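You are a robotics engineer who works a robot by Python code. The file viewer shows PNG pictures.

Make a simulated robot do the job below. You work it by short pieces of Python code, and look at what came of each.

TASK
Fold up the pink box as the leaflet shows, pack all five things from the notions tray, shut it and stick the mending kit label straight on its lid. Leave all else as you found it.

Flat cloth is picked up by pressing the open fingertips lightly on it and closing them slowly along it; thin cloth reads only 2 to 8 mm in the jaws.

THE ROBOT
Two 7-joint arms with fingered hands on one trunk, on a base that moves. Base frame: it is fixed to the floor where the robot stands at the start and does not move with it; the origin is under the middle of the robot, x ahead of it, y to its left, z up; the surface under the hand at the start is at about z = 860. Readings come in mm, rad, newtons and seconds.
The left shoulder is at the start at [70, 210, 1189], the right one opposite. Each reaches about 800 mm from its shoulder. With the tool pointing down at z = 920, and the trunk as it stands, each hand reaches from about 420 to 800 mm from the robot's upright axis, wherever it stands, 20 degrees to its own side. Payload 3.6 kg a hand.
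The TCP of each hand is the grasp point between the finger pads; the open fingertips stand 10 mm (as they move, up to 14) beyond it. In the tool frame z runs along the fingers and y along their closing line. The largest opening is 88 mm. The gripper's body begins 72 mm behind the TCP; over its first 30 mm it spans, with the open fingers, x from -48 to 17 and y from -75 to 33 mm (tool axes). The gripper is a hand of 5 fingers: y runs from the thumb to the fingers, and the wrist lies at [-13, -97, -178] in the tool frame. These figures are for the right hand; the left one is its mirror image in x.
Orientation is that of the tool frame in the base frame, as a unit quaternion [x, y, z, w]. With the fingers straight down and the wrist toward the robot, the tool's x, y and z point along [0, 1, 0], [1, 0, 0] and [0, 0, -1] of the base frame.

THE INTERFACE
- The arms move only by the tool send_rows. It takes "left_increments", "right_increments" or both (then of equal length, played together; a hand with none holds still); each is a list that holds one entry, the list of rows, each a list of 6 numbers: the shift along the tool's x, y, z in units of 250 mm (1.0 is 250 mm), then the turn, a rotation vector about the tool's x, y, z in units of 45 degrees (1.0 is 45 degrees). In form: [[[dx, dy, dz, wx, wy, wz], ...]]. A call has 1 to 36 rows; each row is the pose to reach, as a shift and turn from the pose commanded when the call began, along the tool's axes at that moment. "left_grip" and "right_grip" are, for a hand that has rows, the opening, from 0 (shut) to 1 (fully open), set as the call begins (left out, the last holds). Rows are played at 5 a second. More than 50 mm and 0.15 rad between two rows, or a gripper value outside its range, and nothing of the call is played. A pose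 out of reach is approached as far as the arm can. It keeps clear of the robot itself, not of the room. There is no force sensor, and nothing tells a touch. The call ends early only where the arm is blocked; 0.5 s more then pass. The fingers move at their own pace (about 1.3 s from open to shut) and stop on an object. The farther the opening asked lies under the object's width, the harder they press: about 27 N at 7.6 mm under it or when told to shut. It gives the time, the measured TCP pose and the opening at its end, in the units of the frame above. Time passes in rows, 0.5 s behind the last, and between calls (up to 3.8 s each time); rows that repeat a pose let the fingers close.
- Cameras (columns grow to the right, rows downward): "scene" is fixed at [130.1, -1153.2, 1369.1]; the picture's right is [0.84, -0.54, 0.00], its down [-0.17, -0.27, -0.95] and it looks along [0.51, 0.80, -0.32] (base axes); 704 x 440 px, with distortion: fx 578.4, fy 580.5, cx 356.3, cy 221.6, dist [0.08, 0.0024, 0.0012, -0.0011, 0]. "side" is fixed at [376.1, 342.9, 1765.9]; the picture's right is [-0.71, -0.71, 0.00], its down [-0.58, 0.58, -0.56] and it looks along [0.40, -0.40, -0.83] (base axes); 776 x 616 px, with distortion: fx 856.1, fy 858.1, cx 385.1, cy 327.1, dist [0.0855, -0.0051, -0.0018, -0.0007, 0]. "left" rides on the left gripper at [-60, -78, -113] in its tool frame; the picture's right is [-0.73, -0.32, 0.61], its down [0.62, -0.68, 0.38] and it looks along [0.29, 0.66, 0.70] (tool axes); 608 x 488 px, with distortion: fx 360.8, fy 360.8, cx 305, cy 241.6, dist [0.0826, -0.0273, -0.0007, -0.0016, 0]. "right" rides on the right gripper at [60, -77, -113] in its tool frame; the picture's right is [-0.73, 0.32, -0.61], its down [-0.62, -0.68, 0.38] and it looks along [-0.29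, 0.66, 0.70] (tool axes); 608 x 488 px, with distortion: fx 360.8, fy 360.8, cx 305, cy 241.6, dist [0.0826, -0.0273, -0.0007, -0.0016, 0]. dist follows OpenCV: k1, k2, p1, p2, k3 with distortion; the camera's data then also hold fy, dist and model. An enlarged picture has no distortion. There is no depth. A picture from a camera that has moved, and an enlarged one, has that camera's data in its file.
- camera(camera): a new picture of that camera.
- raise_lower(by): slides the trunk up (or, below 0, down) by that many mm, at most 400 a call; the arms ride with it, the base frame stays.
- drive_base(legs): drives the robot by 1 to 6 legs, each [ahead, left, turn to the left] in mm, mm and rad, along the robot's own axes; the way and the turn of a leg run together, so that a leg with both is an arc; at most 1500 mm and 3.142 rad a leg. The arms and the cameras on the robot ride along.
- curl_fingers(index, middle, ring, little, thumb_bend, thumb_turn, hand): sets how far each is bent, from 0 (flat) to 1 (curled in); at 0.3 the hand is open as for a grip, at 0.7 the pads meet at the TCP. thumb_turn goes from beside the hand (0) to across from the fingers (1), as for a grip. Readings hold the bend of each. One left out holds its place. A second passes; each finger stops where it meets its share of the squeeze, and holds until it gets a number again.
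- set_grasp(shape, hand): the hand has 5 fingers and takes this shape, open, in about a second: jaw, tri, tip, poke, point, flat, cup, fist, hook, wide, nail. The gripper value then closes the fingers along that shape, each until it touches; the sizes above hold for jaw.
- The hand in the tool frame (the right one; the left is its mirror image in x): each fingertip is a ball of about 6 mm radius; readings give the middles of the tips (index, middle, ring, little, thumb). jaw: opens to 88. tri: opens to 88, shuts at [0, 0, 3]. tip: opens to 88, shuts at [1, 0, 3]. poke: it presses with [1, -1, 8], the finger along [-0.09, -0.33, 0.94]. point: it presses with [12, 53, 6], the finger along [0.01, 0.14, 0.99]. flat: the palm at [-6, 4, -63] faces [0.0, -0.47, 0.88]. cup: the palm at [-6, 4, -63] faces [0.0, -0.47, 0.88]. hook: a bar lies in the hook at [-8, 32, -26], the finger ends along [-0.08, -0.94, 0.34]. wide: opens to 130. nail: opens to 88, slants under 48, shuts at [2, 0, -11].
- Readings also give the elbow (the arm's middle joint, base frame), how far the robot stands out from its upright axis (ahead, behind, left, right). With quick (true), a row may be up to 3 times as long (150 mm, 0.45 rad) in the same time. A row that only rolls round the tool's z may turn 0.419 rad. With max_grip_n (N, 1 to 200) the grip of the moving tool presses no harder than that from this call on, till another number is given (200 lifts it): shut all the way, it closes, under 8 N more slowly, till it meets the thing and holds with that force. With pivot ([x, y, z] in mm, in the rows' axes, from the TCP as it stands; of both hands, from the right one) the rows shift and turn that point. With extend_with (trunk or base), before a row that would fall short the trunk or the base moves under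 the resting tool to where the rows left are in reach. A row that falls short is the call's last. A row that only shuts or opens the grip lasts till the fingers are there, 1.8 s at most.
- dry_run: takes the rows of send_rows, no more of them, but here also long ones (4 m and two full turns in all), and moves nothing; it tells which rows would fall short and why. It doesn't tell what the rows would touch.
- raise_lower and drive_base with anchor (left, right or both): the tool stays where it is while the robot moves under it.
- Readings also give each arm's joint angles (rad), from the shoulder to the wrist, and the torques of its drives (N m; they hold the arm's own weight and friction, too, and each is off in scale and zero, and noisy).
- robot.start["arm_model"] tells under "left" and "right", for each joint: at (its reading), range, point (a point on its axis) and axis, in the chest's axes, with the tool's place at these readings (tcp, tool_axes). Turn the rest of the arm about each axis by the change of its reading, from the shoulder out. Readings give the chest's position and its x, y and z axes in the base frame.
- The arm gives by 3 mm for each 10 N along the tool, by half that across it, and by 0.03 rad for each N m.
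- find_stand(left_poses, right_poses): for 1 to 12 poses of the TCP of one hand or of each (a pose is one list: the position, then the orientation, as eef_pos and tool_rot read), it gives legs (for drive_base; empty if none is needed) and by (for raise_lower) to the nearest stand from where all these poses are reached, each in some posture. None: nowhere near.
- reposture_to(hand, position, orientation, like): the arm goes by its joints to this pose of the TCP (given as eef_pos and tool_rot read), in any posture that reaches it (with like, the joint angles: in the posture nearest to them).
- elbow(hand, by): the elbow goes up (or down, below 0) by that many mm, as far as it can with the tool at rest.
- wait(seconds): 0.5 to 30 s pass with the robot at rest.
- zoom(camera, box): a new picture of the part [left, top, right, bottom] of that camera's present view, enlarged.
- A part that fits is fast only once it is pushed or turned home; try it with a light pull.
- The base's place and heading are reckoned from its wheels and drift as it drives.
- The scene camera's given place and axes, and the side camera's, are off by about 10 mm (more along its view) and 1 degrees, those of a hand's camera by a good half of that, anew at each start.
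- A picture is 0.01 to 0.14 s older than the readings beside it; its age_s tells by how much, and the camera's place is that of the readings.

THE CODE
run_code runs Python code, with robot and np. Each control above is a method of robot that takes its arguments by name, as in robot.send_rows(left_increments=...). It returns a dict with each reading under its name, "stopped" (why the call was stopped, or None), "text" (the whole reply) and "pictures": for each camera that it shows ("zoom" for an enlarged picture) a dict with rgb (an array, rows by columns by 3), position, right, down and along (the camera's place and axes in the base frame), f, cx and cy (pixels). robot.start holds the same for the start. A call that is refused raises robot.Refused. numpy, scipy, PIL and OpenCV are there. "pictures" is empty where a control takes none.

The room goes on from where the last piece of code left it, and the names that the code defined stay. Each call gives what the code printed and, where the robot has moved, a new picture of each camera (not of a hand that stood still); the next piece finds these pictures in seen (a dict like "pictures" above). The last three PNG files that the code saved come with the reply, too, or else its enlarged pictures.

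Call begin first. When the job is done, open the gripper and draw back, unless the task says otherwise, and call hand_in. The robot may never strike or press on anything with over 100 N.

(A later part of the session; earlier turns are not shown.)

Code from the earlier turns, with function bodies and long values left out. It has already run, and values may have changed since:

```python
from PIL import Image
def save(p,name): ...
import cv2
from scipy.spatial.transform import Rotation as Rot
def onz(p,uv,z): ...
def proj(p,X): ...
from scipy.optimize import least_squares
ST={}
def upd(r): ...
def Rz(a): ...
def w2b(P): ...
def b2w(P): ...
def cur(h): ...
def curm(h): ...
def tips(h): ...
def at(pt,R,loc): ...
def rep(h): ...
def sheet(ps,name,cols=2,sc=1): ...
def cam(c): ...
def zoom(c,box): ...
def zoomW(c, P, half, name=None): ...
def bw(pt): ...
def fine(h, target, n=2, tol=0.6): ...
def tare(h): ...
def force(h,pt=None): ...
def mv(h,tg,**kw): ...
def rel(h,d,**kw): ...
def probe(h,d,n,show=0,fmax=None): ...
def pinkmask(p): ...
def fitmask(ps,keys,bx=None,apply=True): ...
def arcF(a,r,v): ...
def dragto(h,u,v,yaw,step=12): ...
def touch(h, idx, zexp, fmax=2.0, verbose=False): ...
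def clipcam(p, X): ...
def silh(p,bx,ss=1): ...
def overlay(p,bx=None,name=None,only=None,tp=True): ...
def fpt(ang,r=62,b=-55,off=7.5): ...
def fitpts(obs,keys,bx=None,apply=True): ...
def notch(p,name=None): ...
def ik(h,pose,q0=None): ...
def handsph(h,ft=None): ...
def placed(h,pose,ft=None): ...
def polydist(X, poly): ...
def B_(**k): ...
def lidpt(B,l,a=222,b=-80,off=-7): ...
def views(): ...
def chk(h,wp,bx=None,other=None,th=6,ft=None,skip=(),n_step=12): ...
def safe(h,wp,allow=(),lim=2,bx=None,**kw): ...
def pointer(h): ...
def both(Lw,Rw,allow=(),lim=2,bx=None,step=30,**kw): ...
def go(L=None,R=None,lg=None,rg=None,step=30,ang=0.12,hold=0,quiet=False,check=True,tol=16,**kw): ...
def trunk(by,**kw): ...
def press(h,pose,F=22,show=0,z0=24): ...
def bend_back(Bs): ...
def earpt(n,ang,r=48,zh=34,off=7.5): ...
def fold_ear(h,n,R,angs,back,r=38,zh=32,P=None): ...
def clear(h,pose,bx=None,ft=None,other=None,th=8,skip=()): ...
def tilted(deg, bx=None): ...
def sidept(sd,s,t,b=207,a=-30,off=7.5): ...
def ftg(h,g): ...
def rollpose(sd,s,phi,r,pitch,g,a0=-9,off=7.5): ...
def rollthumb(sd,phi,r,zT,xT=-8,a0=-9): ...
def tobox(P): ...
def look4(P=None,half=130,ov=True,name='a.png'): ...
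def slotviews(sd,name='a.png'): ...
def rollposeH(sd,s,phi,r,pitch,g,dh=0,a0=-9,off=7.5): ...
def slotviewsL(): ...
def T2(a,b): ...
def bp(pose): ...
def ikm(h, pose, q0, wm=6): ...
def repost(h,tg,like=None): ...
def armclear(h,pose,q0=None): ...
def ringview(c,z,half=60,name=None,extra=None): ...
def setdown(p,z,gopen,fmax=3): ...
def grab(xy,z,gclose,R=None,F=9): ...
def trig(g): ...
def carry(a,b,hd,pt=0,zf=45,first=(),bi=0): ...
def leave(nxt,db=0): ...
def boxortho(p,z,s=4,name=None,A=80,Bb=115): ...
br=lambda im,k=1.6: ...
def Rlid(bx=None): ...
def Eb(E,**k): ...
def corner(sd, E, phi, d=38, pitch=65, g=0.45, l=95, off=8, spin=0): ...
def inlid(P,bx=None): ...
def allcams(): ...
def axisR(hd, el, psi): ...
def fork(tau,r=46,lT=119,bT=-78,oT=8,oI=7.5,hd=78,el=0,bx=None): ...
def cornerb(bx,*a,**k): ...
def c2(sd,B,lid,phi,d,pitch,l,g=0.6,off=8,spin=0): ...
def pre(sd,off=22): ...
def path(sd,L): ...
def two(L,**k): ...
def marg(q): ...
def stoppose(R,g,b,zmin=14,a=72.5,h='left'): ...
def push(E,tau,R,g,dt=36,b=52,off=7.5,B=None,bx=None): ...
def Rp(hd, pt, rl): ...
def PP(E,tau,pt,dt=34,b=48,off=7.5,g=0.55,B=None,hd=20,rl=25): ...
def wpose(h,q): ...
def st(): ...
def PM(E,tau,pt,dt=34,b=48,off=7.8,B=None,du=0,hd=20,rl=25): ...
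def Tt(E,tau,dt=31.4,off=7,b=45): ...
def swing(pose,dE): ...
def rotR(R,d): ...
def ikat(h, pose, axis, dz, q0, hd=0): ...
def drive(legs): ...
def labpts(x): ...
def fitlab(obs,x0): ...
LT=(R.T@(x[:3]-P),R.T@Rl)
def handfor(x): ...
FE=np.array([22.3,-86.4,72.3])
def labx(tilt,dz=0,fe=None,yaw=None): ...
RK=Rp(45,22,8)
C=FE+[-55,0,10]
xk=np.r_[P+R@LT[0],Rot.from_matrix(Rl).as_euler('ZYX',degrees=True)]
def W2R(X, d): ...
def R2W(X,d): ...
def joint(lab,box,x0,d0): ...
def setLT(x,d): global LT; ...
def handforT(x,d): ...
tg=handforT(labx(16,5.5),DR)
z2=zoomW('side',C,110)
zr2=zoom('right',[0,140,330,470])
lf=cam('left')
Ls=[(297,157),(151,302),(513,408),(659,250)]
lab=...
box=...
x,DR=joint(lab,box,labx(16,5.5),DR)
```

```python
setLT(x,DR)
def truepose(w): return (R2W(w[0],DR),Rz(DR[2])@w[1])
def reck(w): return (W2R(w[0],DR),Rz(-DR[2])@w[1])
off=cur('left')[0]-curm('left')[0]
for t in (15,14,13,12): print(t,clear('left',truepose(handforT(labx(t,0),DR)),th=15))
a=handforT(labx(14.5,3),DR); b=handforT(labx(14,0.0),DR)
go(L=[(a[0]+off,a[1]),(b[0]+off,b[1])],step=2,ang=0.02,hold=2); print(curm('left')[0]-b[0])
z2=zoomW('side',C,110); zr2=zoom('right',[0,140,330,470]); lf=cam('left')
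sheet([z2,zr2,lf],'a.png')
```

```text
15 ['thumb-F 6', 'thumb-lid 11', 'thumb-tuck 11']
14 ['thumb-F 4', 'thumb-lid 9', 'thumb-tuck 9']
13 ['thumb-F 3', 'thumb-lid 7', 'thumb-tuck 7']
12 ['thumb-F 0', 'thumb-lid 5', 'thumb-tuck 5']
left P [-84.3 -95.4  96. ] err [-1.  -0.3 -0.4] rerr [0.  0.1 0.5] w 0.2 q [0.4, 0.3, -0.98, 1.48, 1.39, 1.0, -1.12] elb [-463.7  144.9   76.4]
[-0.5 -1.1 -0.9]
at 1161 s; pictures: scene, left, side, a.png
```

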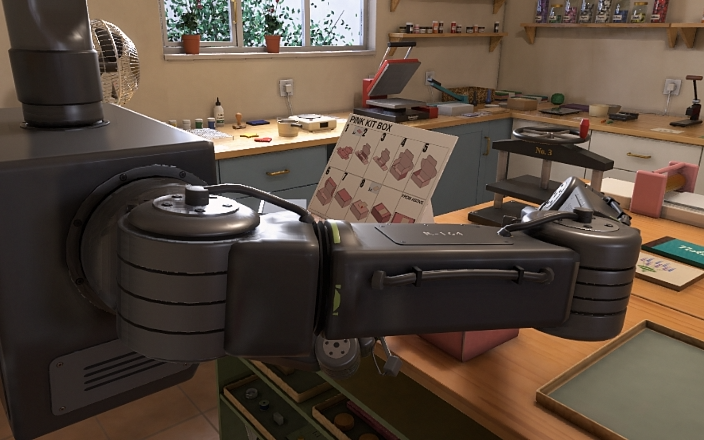

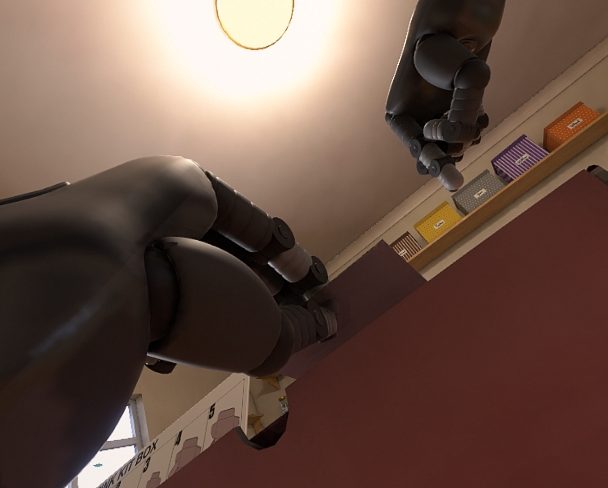

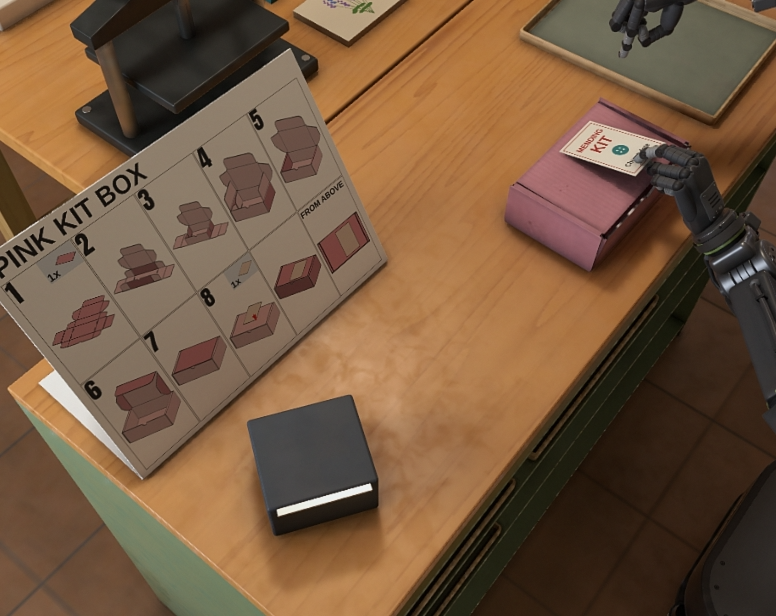

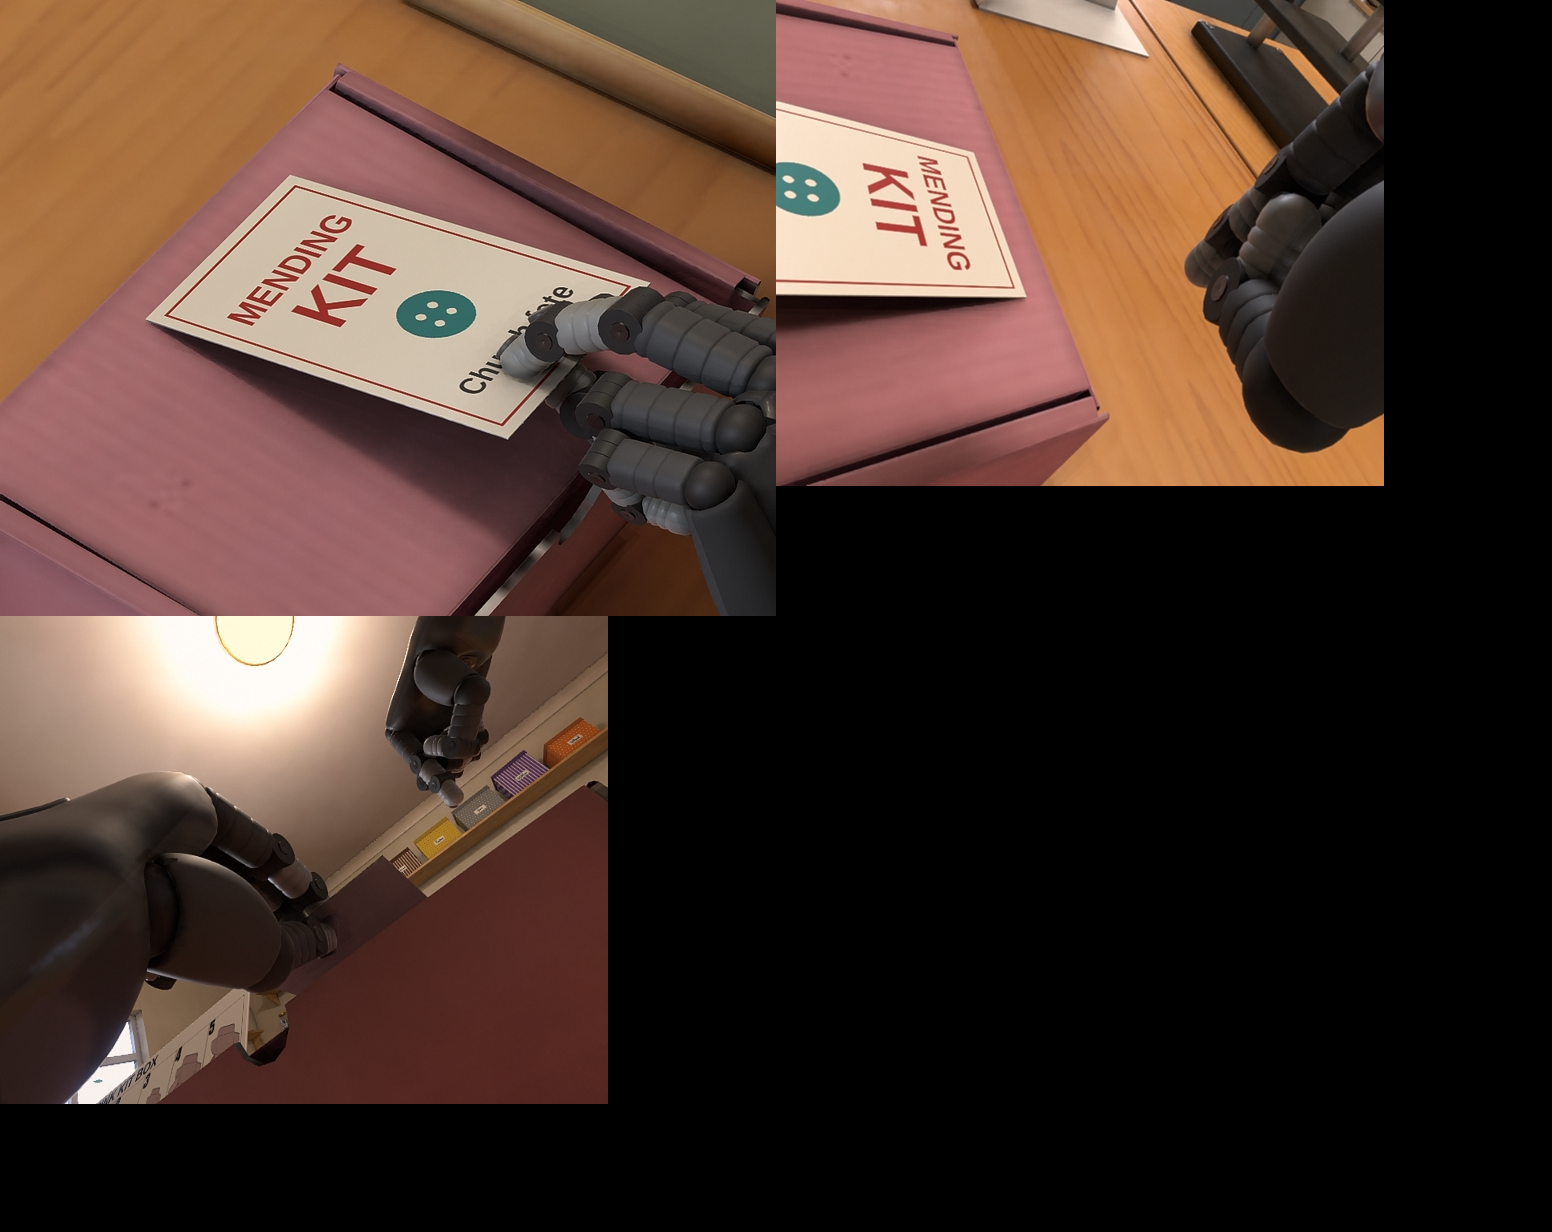

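```python
Ls=[(290,176),(146,320),(508,438),(650,288)]
lab=[(z2,0,i,uv) for i,uv in enumerate(Ls)]+[(zr2,1,0,(1026-776,297)),(zr2,1,1,(975-776,152))]
x,DR=joint(lab,box,labx(14,0),DR)
print('far edge',labpts(x)[:2].mean(0),labpts(x)[:2])
PKF=np.array(ST['right_fingertips'],float)
PPT=labpts(x)[:2].mean(0)+[-9,0,0]; PPT[2]=72.3+2.3+6.5
w1=reck(at(PPT+[0,0,35],RK,PKF[0])); w2=reck(at(PPT+[0,0,6],RK,PKF[0]))
print(clear('right',w2,other=placed('left',curm('left')),th=20))
go(R=[w1,w2],step=12,hold=2); tare('right')
for k in range(8):
    rel('right',[0,0,-1.5],quiet=True,hold=1); f=force('right'); print(f,R2W(tips('right')[0],DR))
    if f[2]>3 : break
z2=zoomW('side',C,110); save(z2,'a.png')
```

```text
[-88.85, -84.97, 98.61, -0.85, 13.0, 0.66, 5.22, 13.68, 0.97] [0.2, 0.4, 0.5, 0.5, 0.5, 0.5, 1.9, 0.5, 0.6, 0.9]
far edge [ 22.7 -86.6  72.9] [[  22.  -124.9   72.4]
 [  23.4  -48.3   73.3]]
['idx-lid 8']
right P [   7.2 -103.5   89.8] err [-1.6 -0.7  1.5] rerr [ 0.1 -0.2  0.1] w 0.0 q [1.42, 0.27, -1.74, 1.0, 2.0, -0.3, -0.36] elb [-313.  -404.1  292.2]
[-1.4 -0.8  1.8] [ 13.4 -88.6  87.6]
[-2.9 -2.6  2.2] [ 12.4 -87.1  86.6]
[-1.6 -2.   1.5] [ 12.7 -86.6  82.9]
[-1.9 -2.1  1.7] [ 13.7 -87.8  81. ]
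[-2.2 -2.3  2.2] [ 13.1 -86.6  81.9]
[-0.3 -0.7  2.3] [ 12.8 -86.8  81.5]
[-2.2 -2.8  5.6] [ 13.4 -85.2  79. ]
at 1168 s; pictures: scene, right, side, a.png
```

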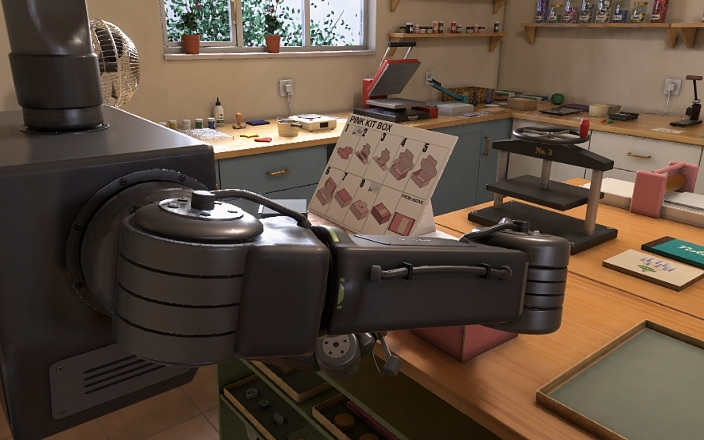

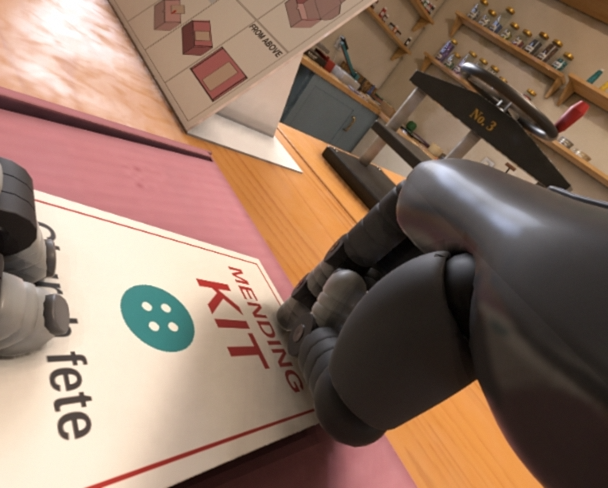

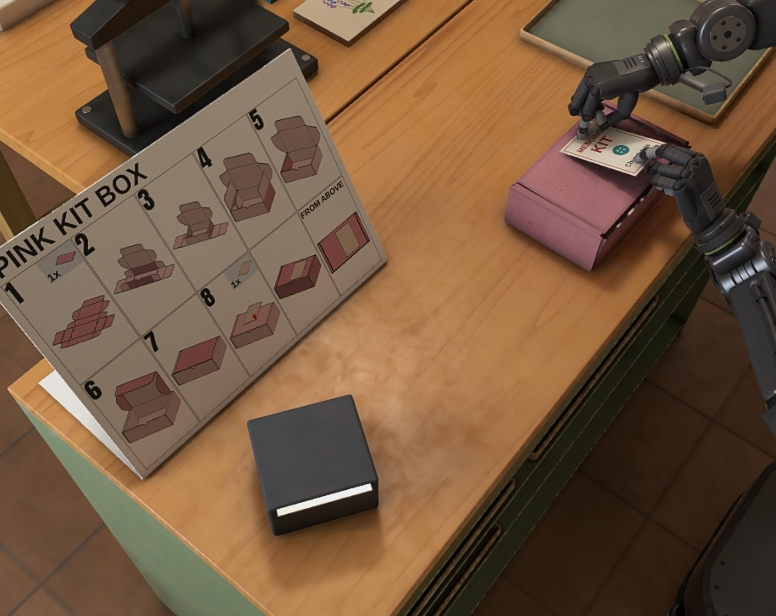

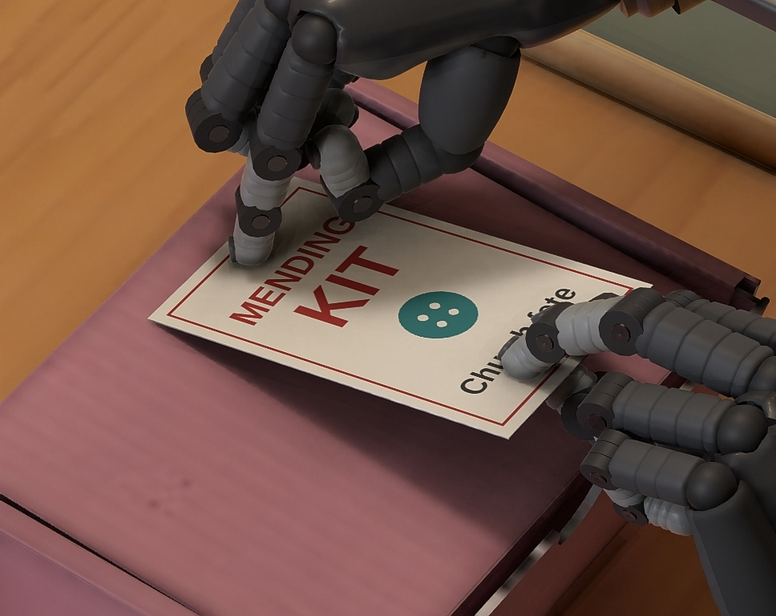

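```python
import inspect
rep('left'); rep('right')
print(tips('left')); print(tips('right'))
```

```text
left P [-84.8 -95.2  96.2] err [-1.5 -0.  -0.2] rerr [0.  0.1 0.5] w 0.2 q [0.41, 0.3, -0.98, 1.5, 1.4, 1.0, -1.13] elb [-466.5  140.9   72.2]
right P [   8.4 -102.7   81. ] err [-0.4  0.1  3.2] rerr [ 0.1 -0.  -0. ] w 0.0 q [1.38, 0.26, -1.71, 0.97, 2.0, -0.31, -0.39] elb [-313.6 -398.8  280.9]
[[ -81.9 -102.4   98. ]
 [ -81.   -87.3   98.6]
 [-138.8  -72.   100.5]
 [-142.5  -61.3  100.4]
 [ -82.4  -95.4   93.1]]
[[   7.9  -99.6   79. ]
 [   4.7 -122.5  114.7]
 [  11.  -137.3  118.1]
 [  17.  -147.   121.9]
 [  -2.1 -112.8  111.5]]
at 1168 s; pictures: none, as the robot has not moved
```

```python
C=FE+np.array([-55,0,10])
z2=zoomW('side',C,110); save(z2,'a.png')
l=cam('left'); r_=cam('right')
sheet([l,r_],'b.png')
print(ST['left_bend'], ST['right_bend'])
print(force('right'))
```

```text
[0.71, 0.71, 1.0, 1.0, 0.73, 1.0] [0.71, 0.93, 0.95, 0.96, 1.0, 1.0]
[-2.2 -2.8  5.6]
at 1168 s; pictures: a.png, b.png
```

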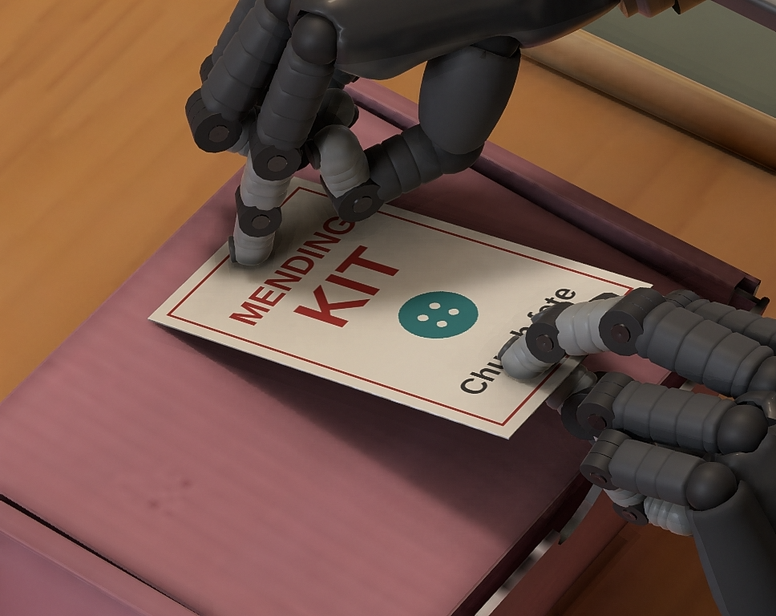

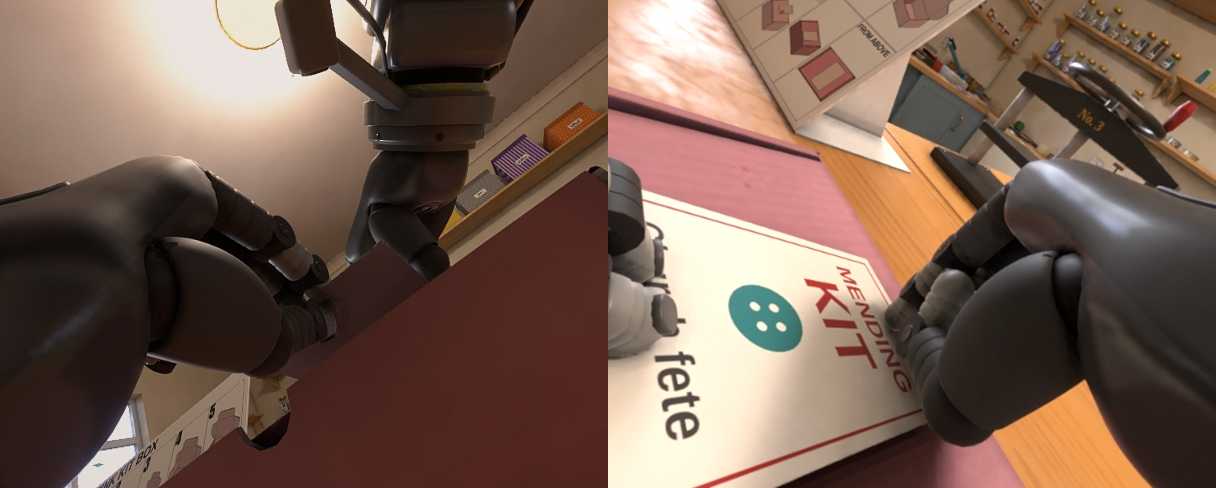

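```python
r=upd(robot.curl_fingers(hand='left',index=0.55,middle=0.55))
print(r['left_bend']); print(tips('left')); print(force('right'))
z2=zoomW('side',C,110); save(z2,'a.png')
```

```text
[0.57, 0.57, 1.0, 1.0, 0.74, 1.0]
[[ -79.9 -105.6  113.4]
 [ -77.9  -90.6  114.1]
 [-138.7  -71.8  100.5]
 [-142.2  -63.3  100.1]
 [ -84.3  -94.9   91.9]]
[-0.3 -1.5  4.2]
at 1170 s; pictures: scene, left, side, a.png
```

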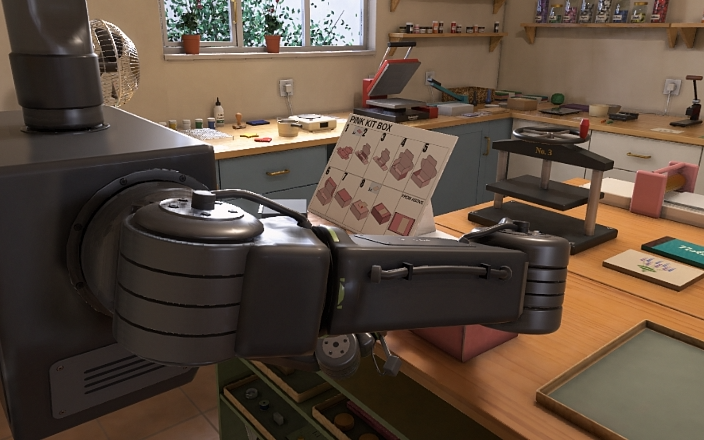

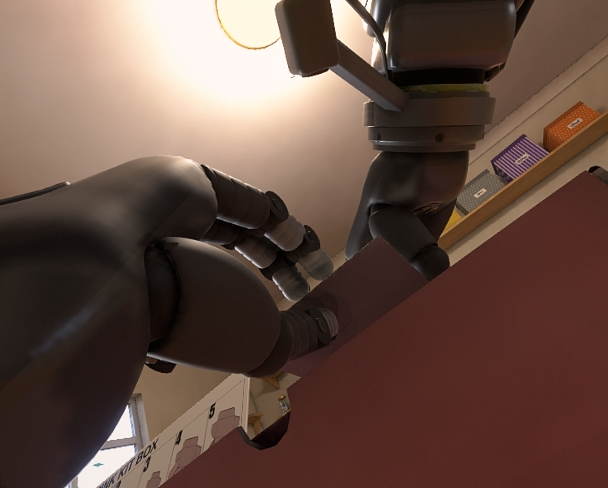

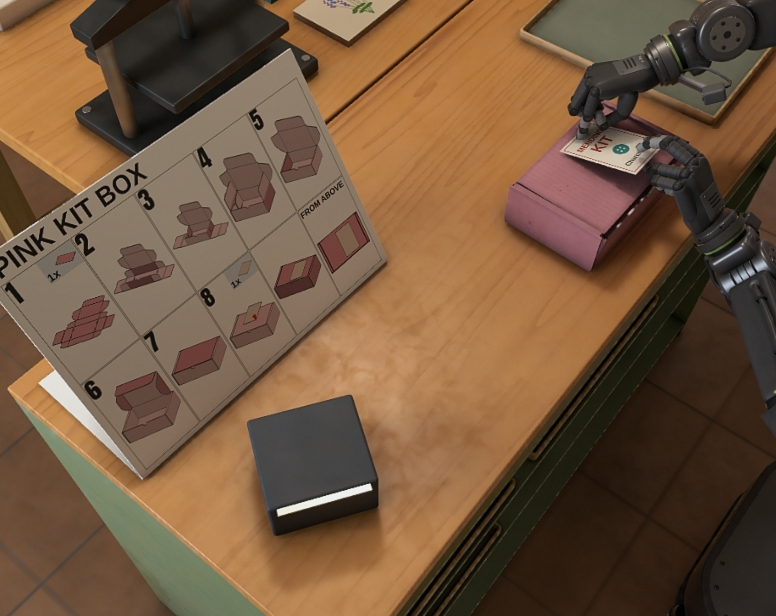

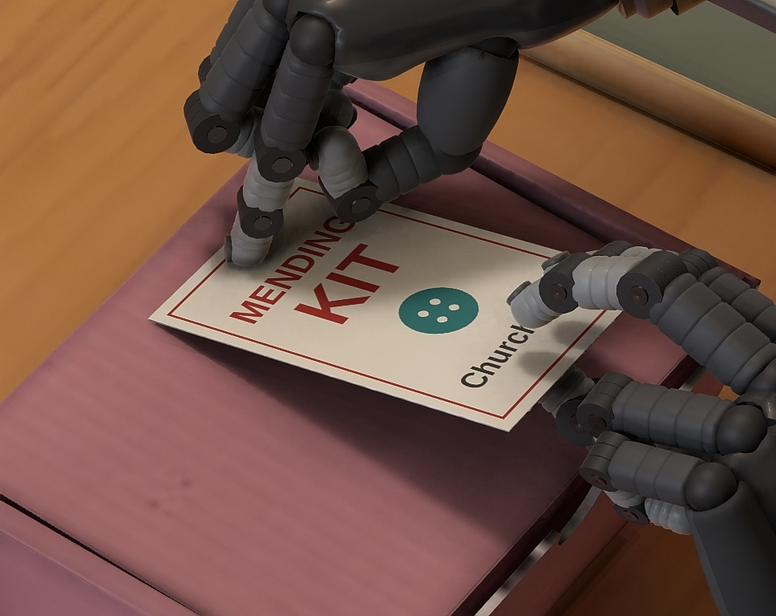

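```python
rel('right',[0,0,-1.5],quiet=True,hold=1); print(force('right'))
P,R=cur('left')
go(L=[(P+[-8,0,0],R)],step=2,hold=1)
z2=zoomW('side',C,110); save(z2,'a.png'); print(force('right'))
```

```text
[1.8 0.8 5.6]
left P [-92.1 -96.   96.4] err [-0.8 -0.8 -0. ] rerr [0.  0.2 0.4] w 10.7 q [0.39, 0.31, -0.98, 1.52, 1.4, 1.0, -1.14] elb [-471.3  145.4   70.3]
[1.  0.2 6.9]
at 1172 s; pictures: scene, left, side, a.png
```

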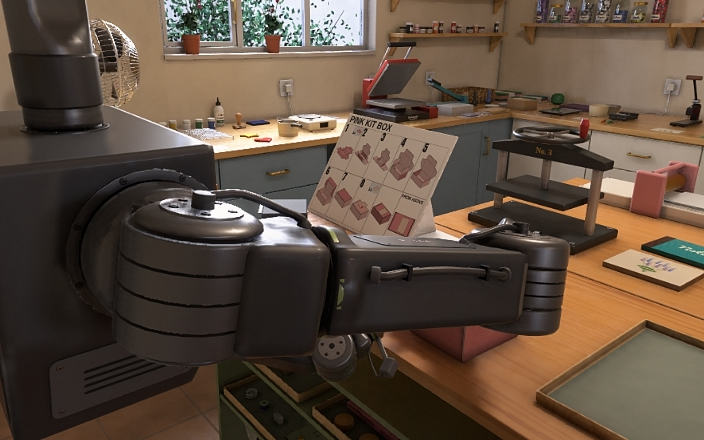

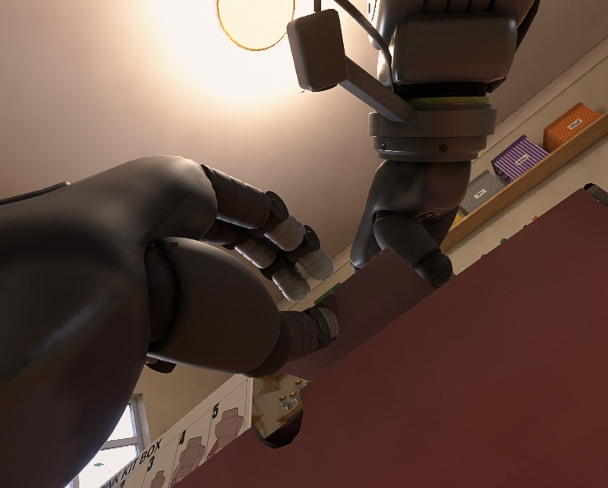

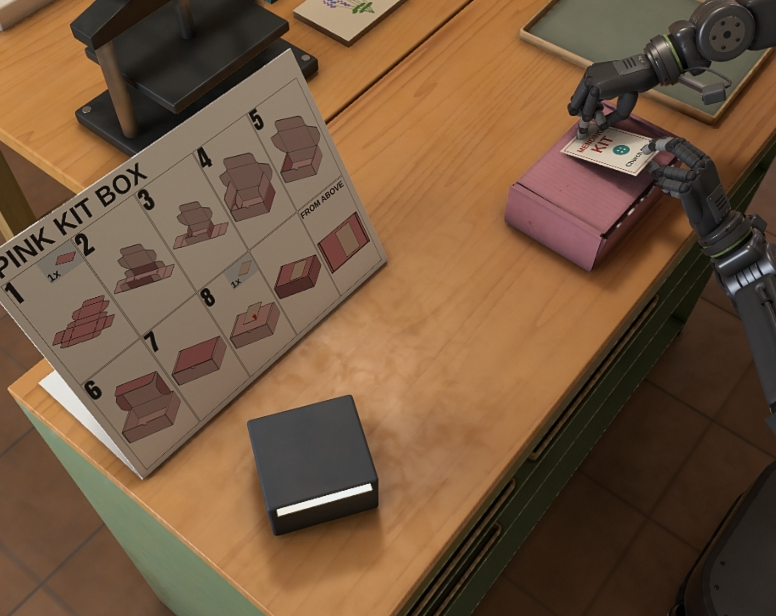

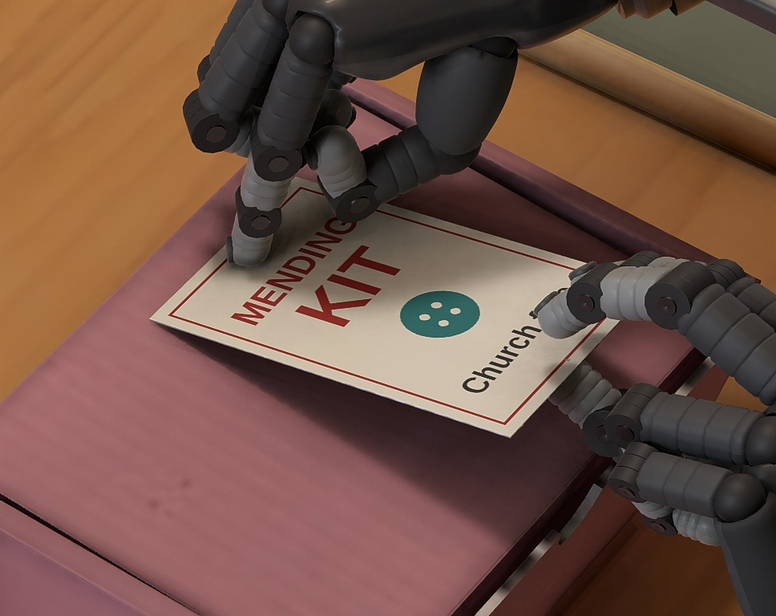

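```python
P,R=cur('left')
go(L=[(P+[-18,0,0],R)],step=2,hold=1)
z2=zoomW('side',C,110); save(z2,'a.png'); print(force('right'))
```

```text
left P [-110.2  -95.4   96.4] err [-1.  -0.2 -0. ] rerr [-0.   0.2  0.3] w 11.0 q [0.35, 0.33, -0.98, 1.59, 1.4, 1.01, -1.18] elb [-481.4  148.3   66.6]
[-2.1 -1.6  3.7]
at 1175 s; pictures: scene, left, side, a.png
```

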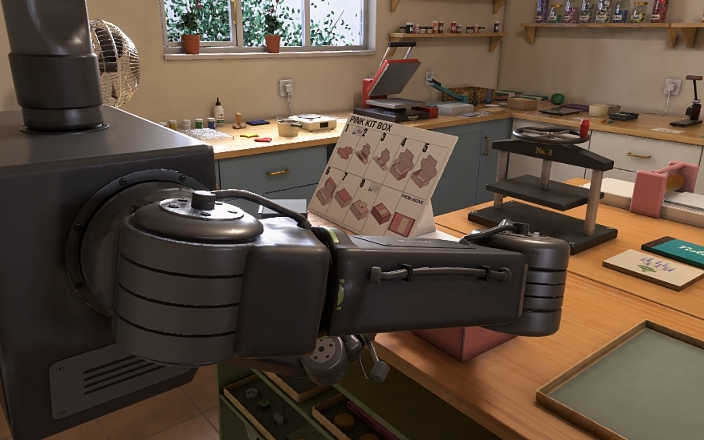

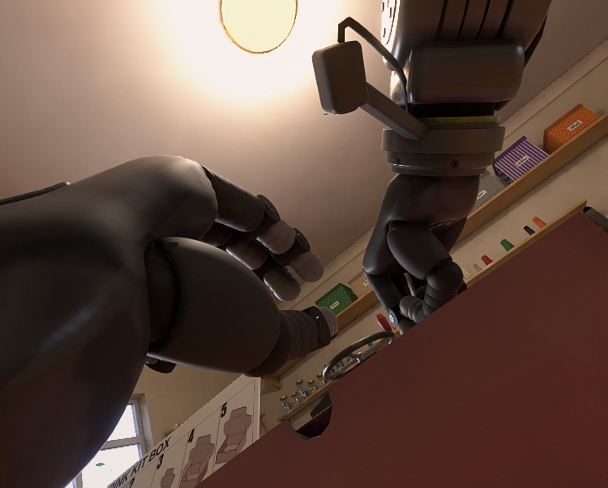

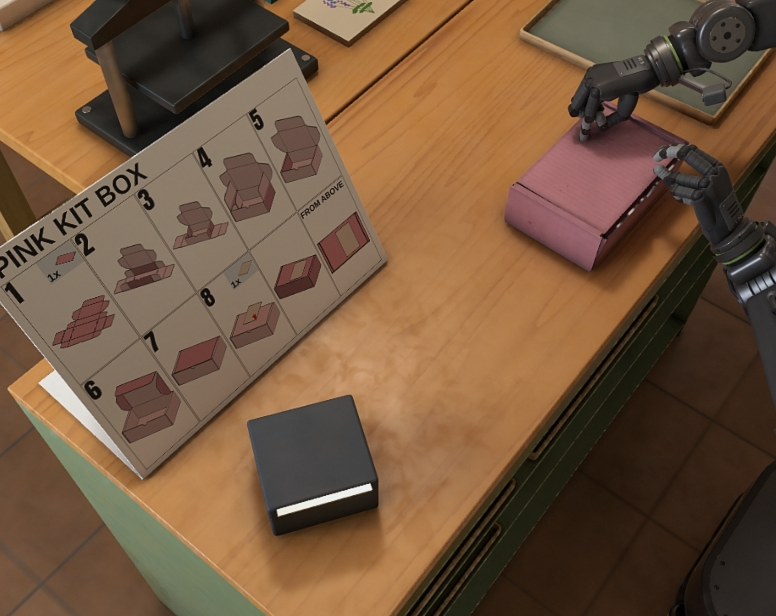

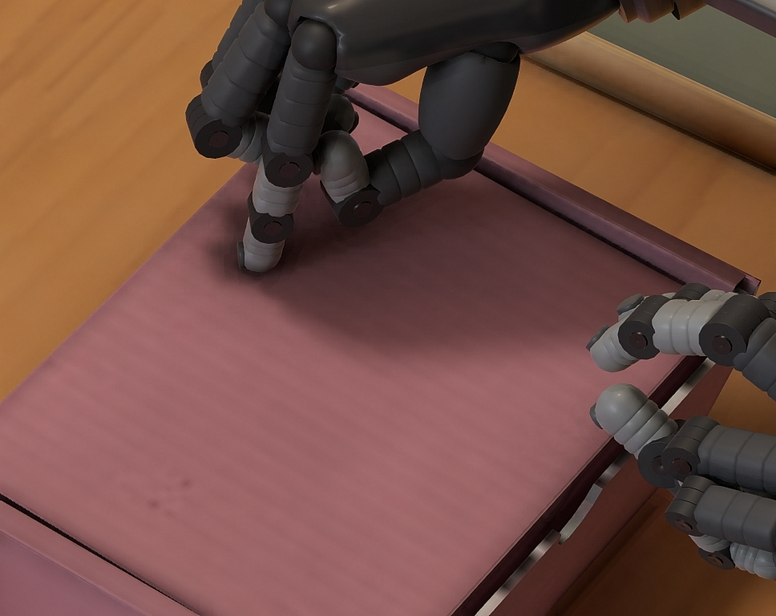

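```python
r_=cam('right'); save(r_,'b.png')
z3=zoomW('side',FE+np.array([-120,20,-10]),60); save(z3,'a.png')
print(tips('right')[0], R2W(tips('right')[0],DR), ST['right_bend'])
zl=zoom('left',[240,360,400,488]); save(zl,'c.png')
```

```text
[   4.8 -102.    78.3] [ 10.3 -87.7  78.3] [0.71, 0.93, 0.95, 0.96, 1.0, 1.0]
at 1175 s; pictures: b.png, a.png, c.png
```

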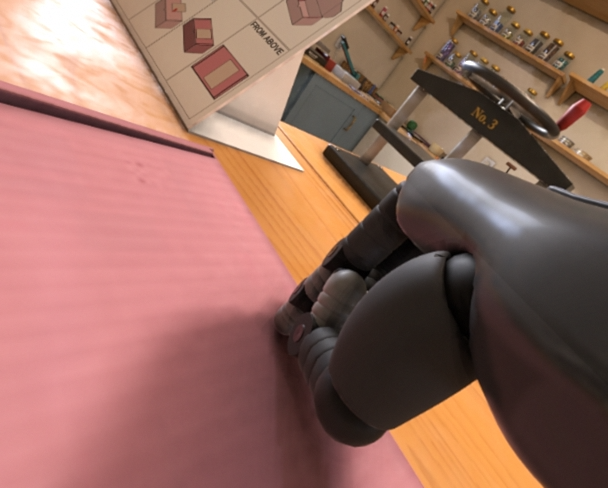

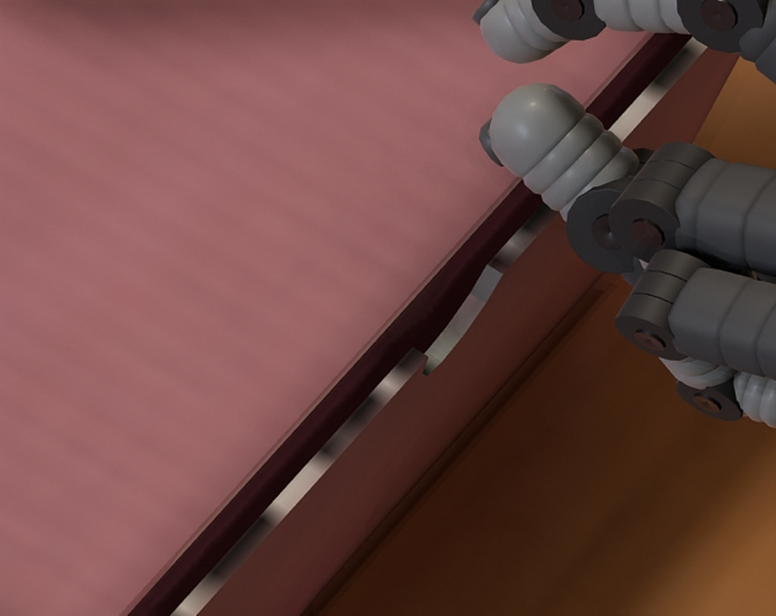

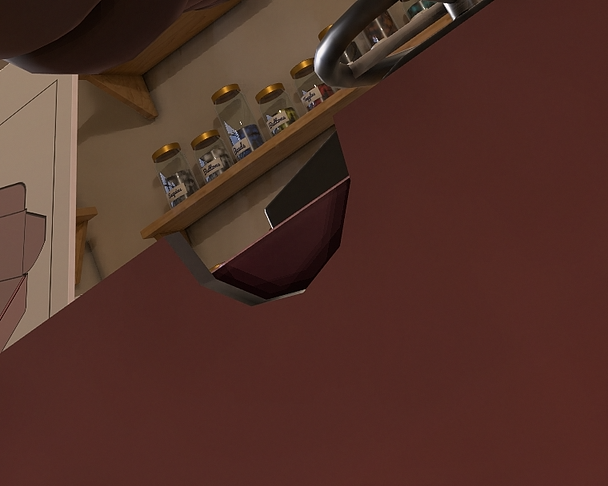

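```python
P,R=cur('right')
go(R=[(P+[0,0,7],R)],step=1,hold=2)
print(tips('right')[0], force('right'))
z2=zoomW('side',C,110); save(z2,'a.png')
```

```text
right P [   7.5 -103.6   84.7] err [-1.3 -0.8  1.4] rerr [0.1 0.  0.2] w 0.0 q [1.39, 0.26, -1.72, 0.98, 2.0, -0.31, -0.38] elb [-313.8 -402.6  284.6]
[   5.6 -102.4   83.2] [-0.4 -0.6  0.3]
at 1177 s; pictures: scene, right, side, a.png
```

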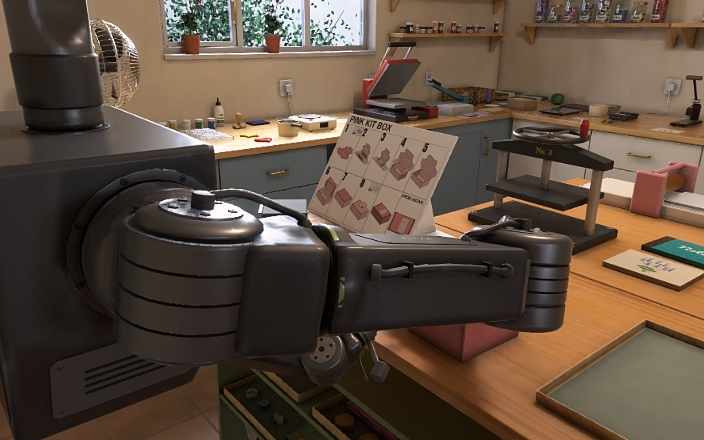

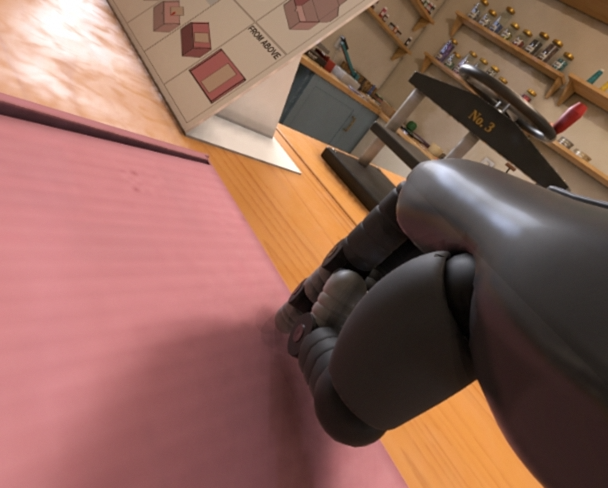

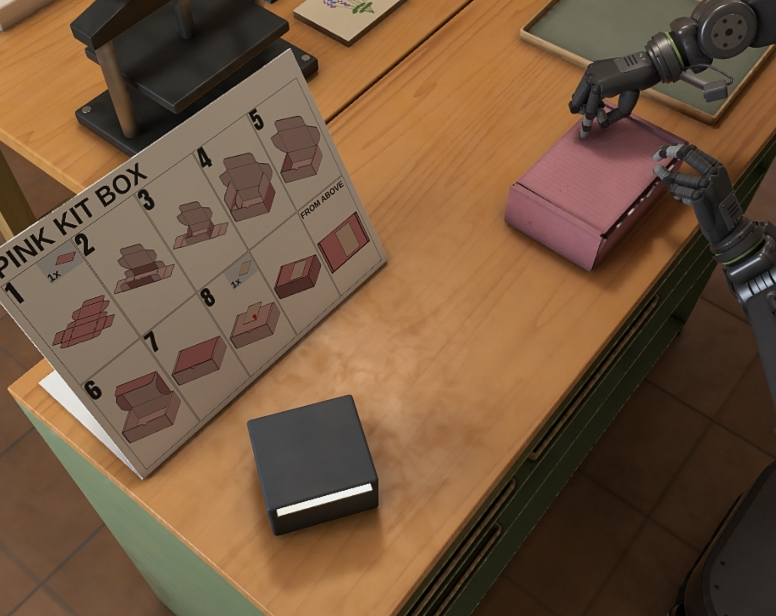

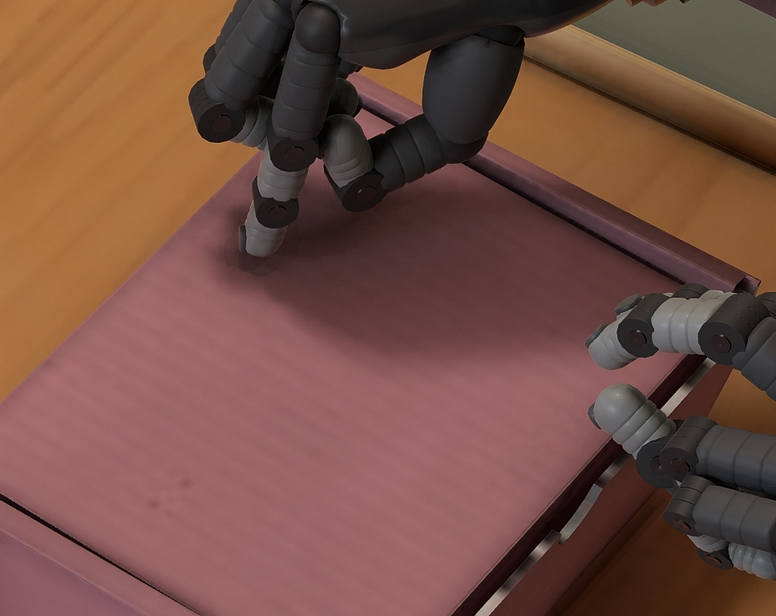

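```python
PL,RL=cur('left'); P,R=cur('right')
go(L=[(PL+[-60,0,10],RL)],R=[(P+[-10,0,70],R)],step=15)
s=cam('side'); 
zs=[zoom('side',[230,370,400,540]), zoom('side',[470,60,776,303]), zoom('side',[520,300,776,503]), zoom('side',[388,0,776,308])]
sheet(zs,'a.png')
```

```text
left P [-169.9  -95.1  106.6] err [-0.6 -0.   0.2] rerr [-0.   0.2  0.3] w 10.9 q [0.22, 0.39, -1.0, 1.79, 1.38, 1.05, -1.29] elb [-523.7  171.9   62.7]
right P [  -4.1 -103.9  153.2] err [-2.9 -1.  -0.1] rerr [0.1 0.  0.2] w 0.0 q [1.59, 0.33, -1.84, 1.17, 1.91, -0.31, -0.1] elb [-314.  -422.5  340.9]
at 1178 s; pictures: scene, right, left, side, a.png
```

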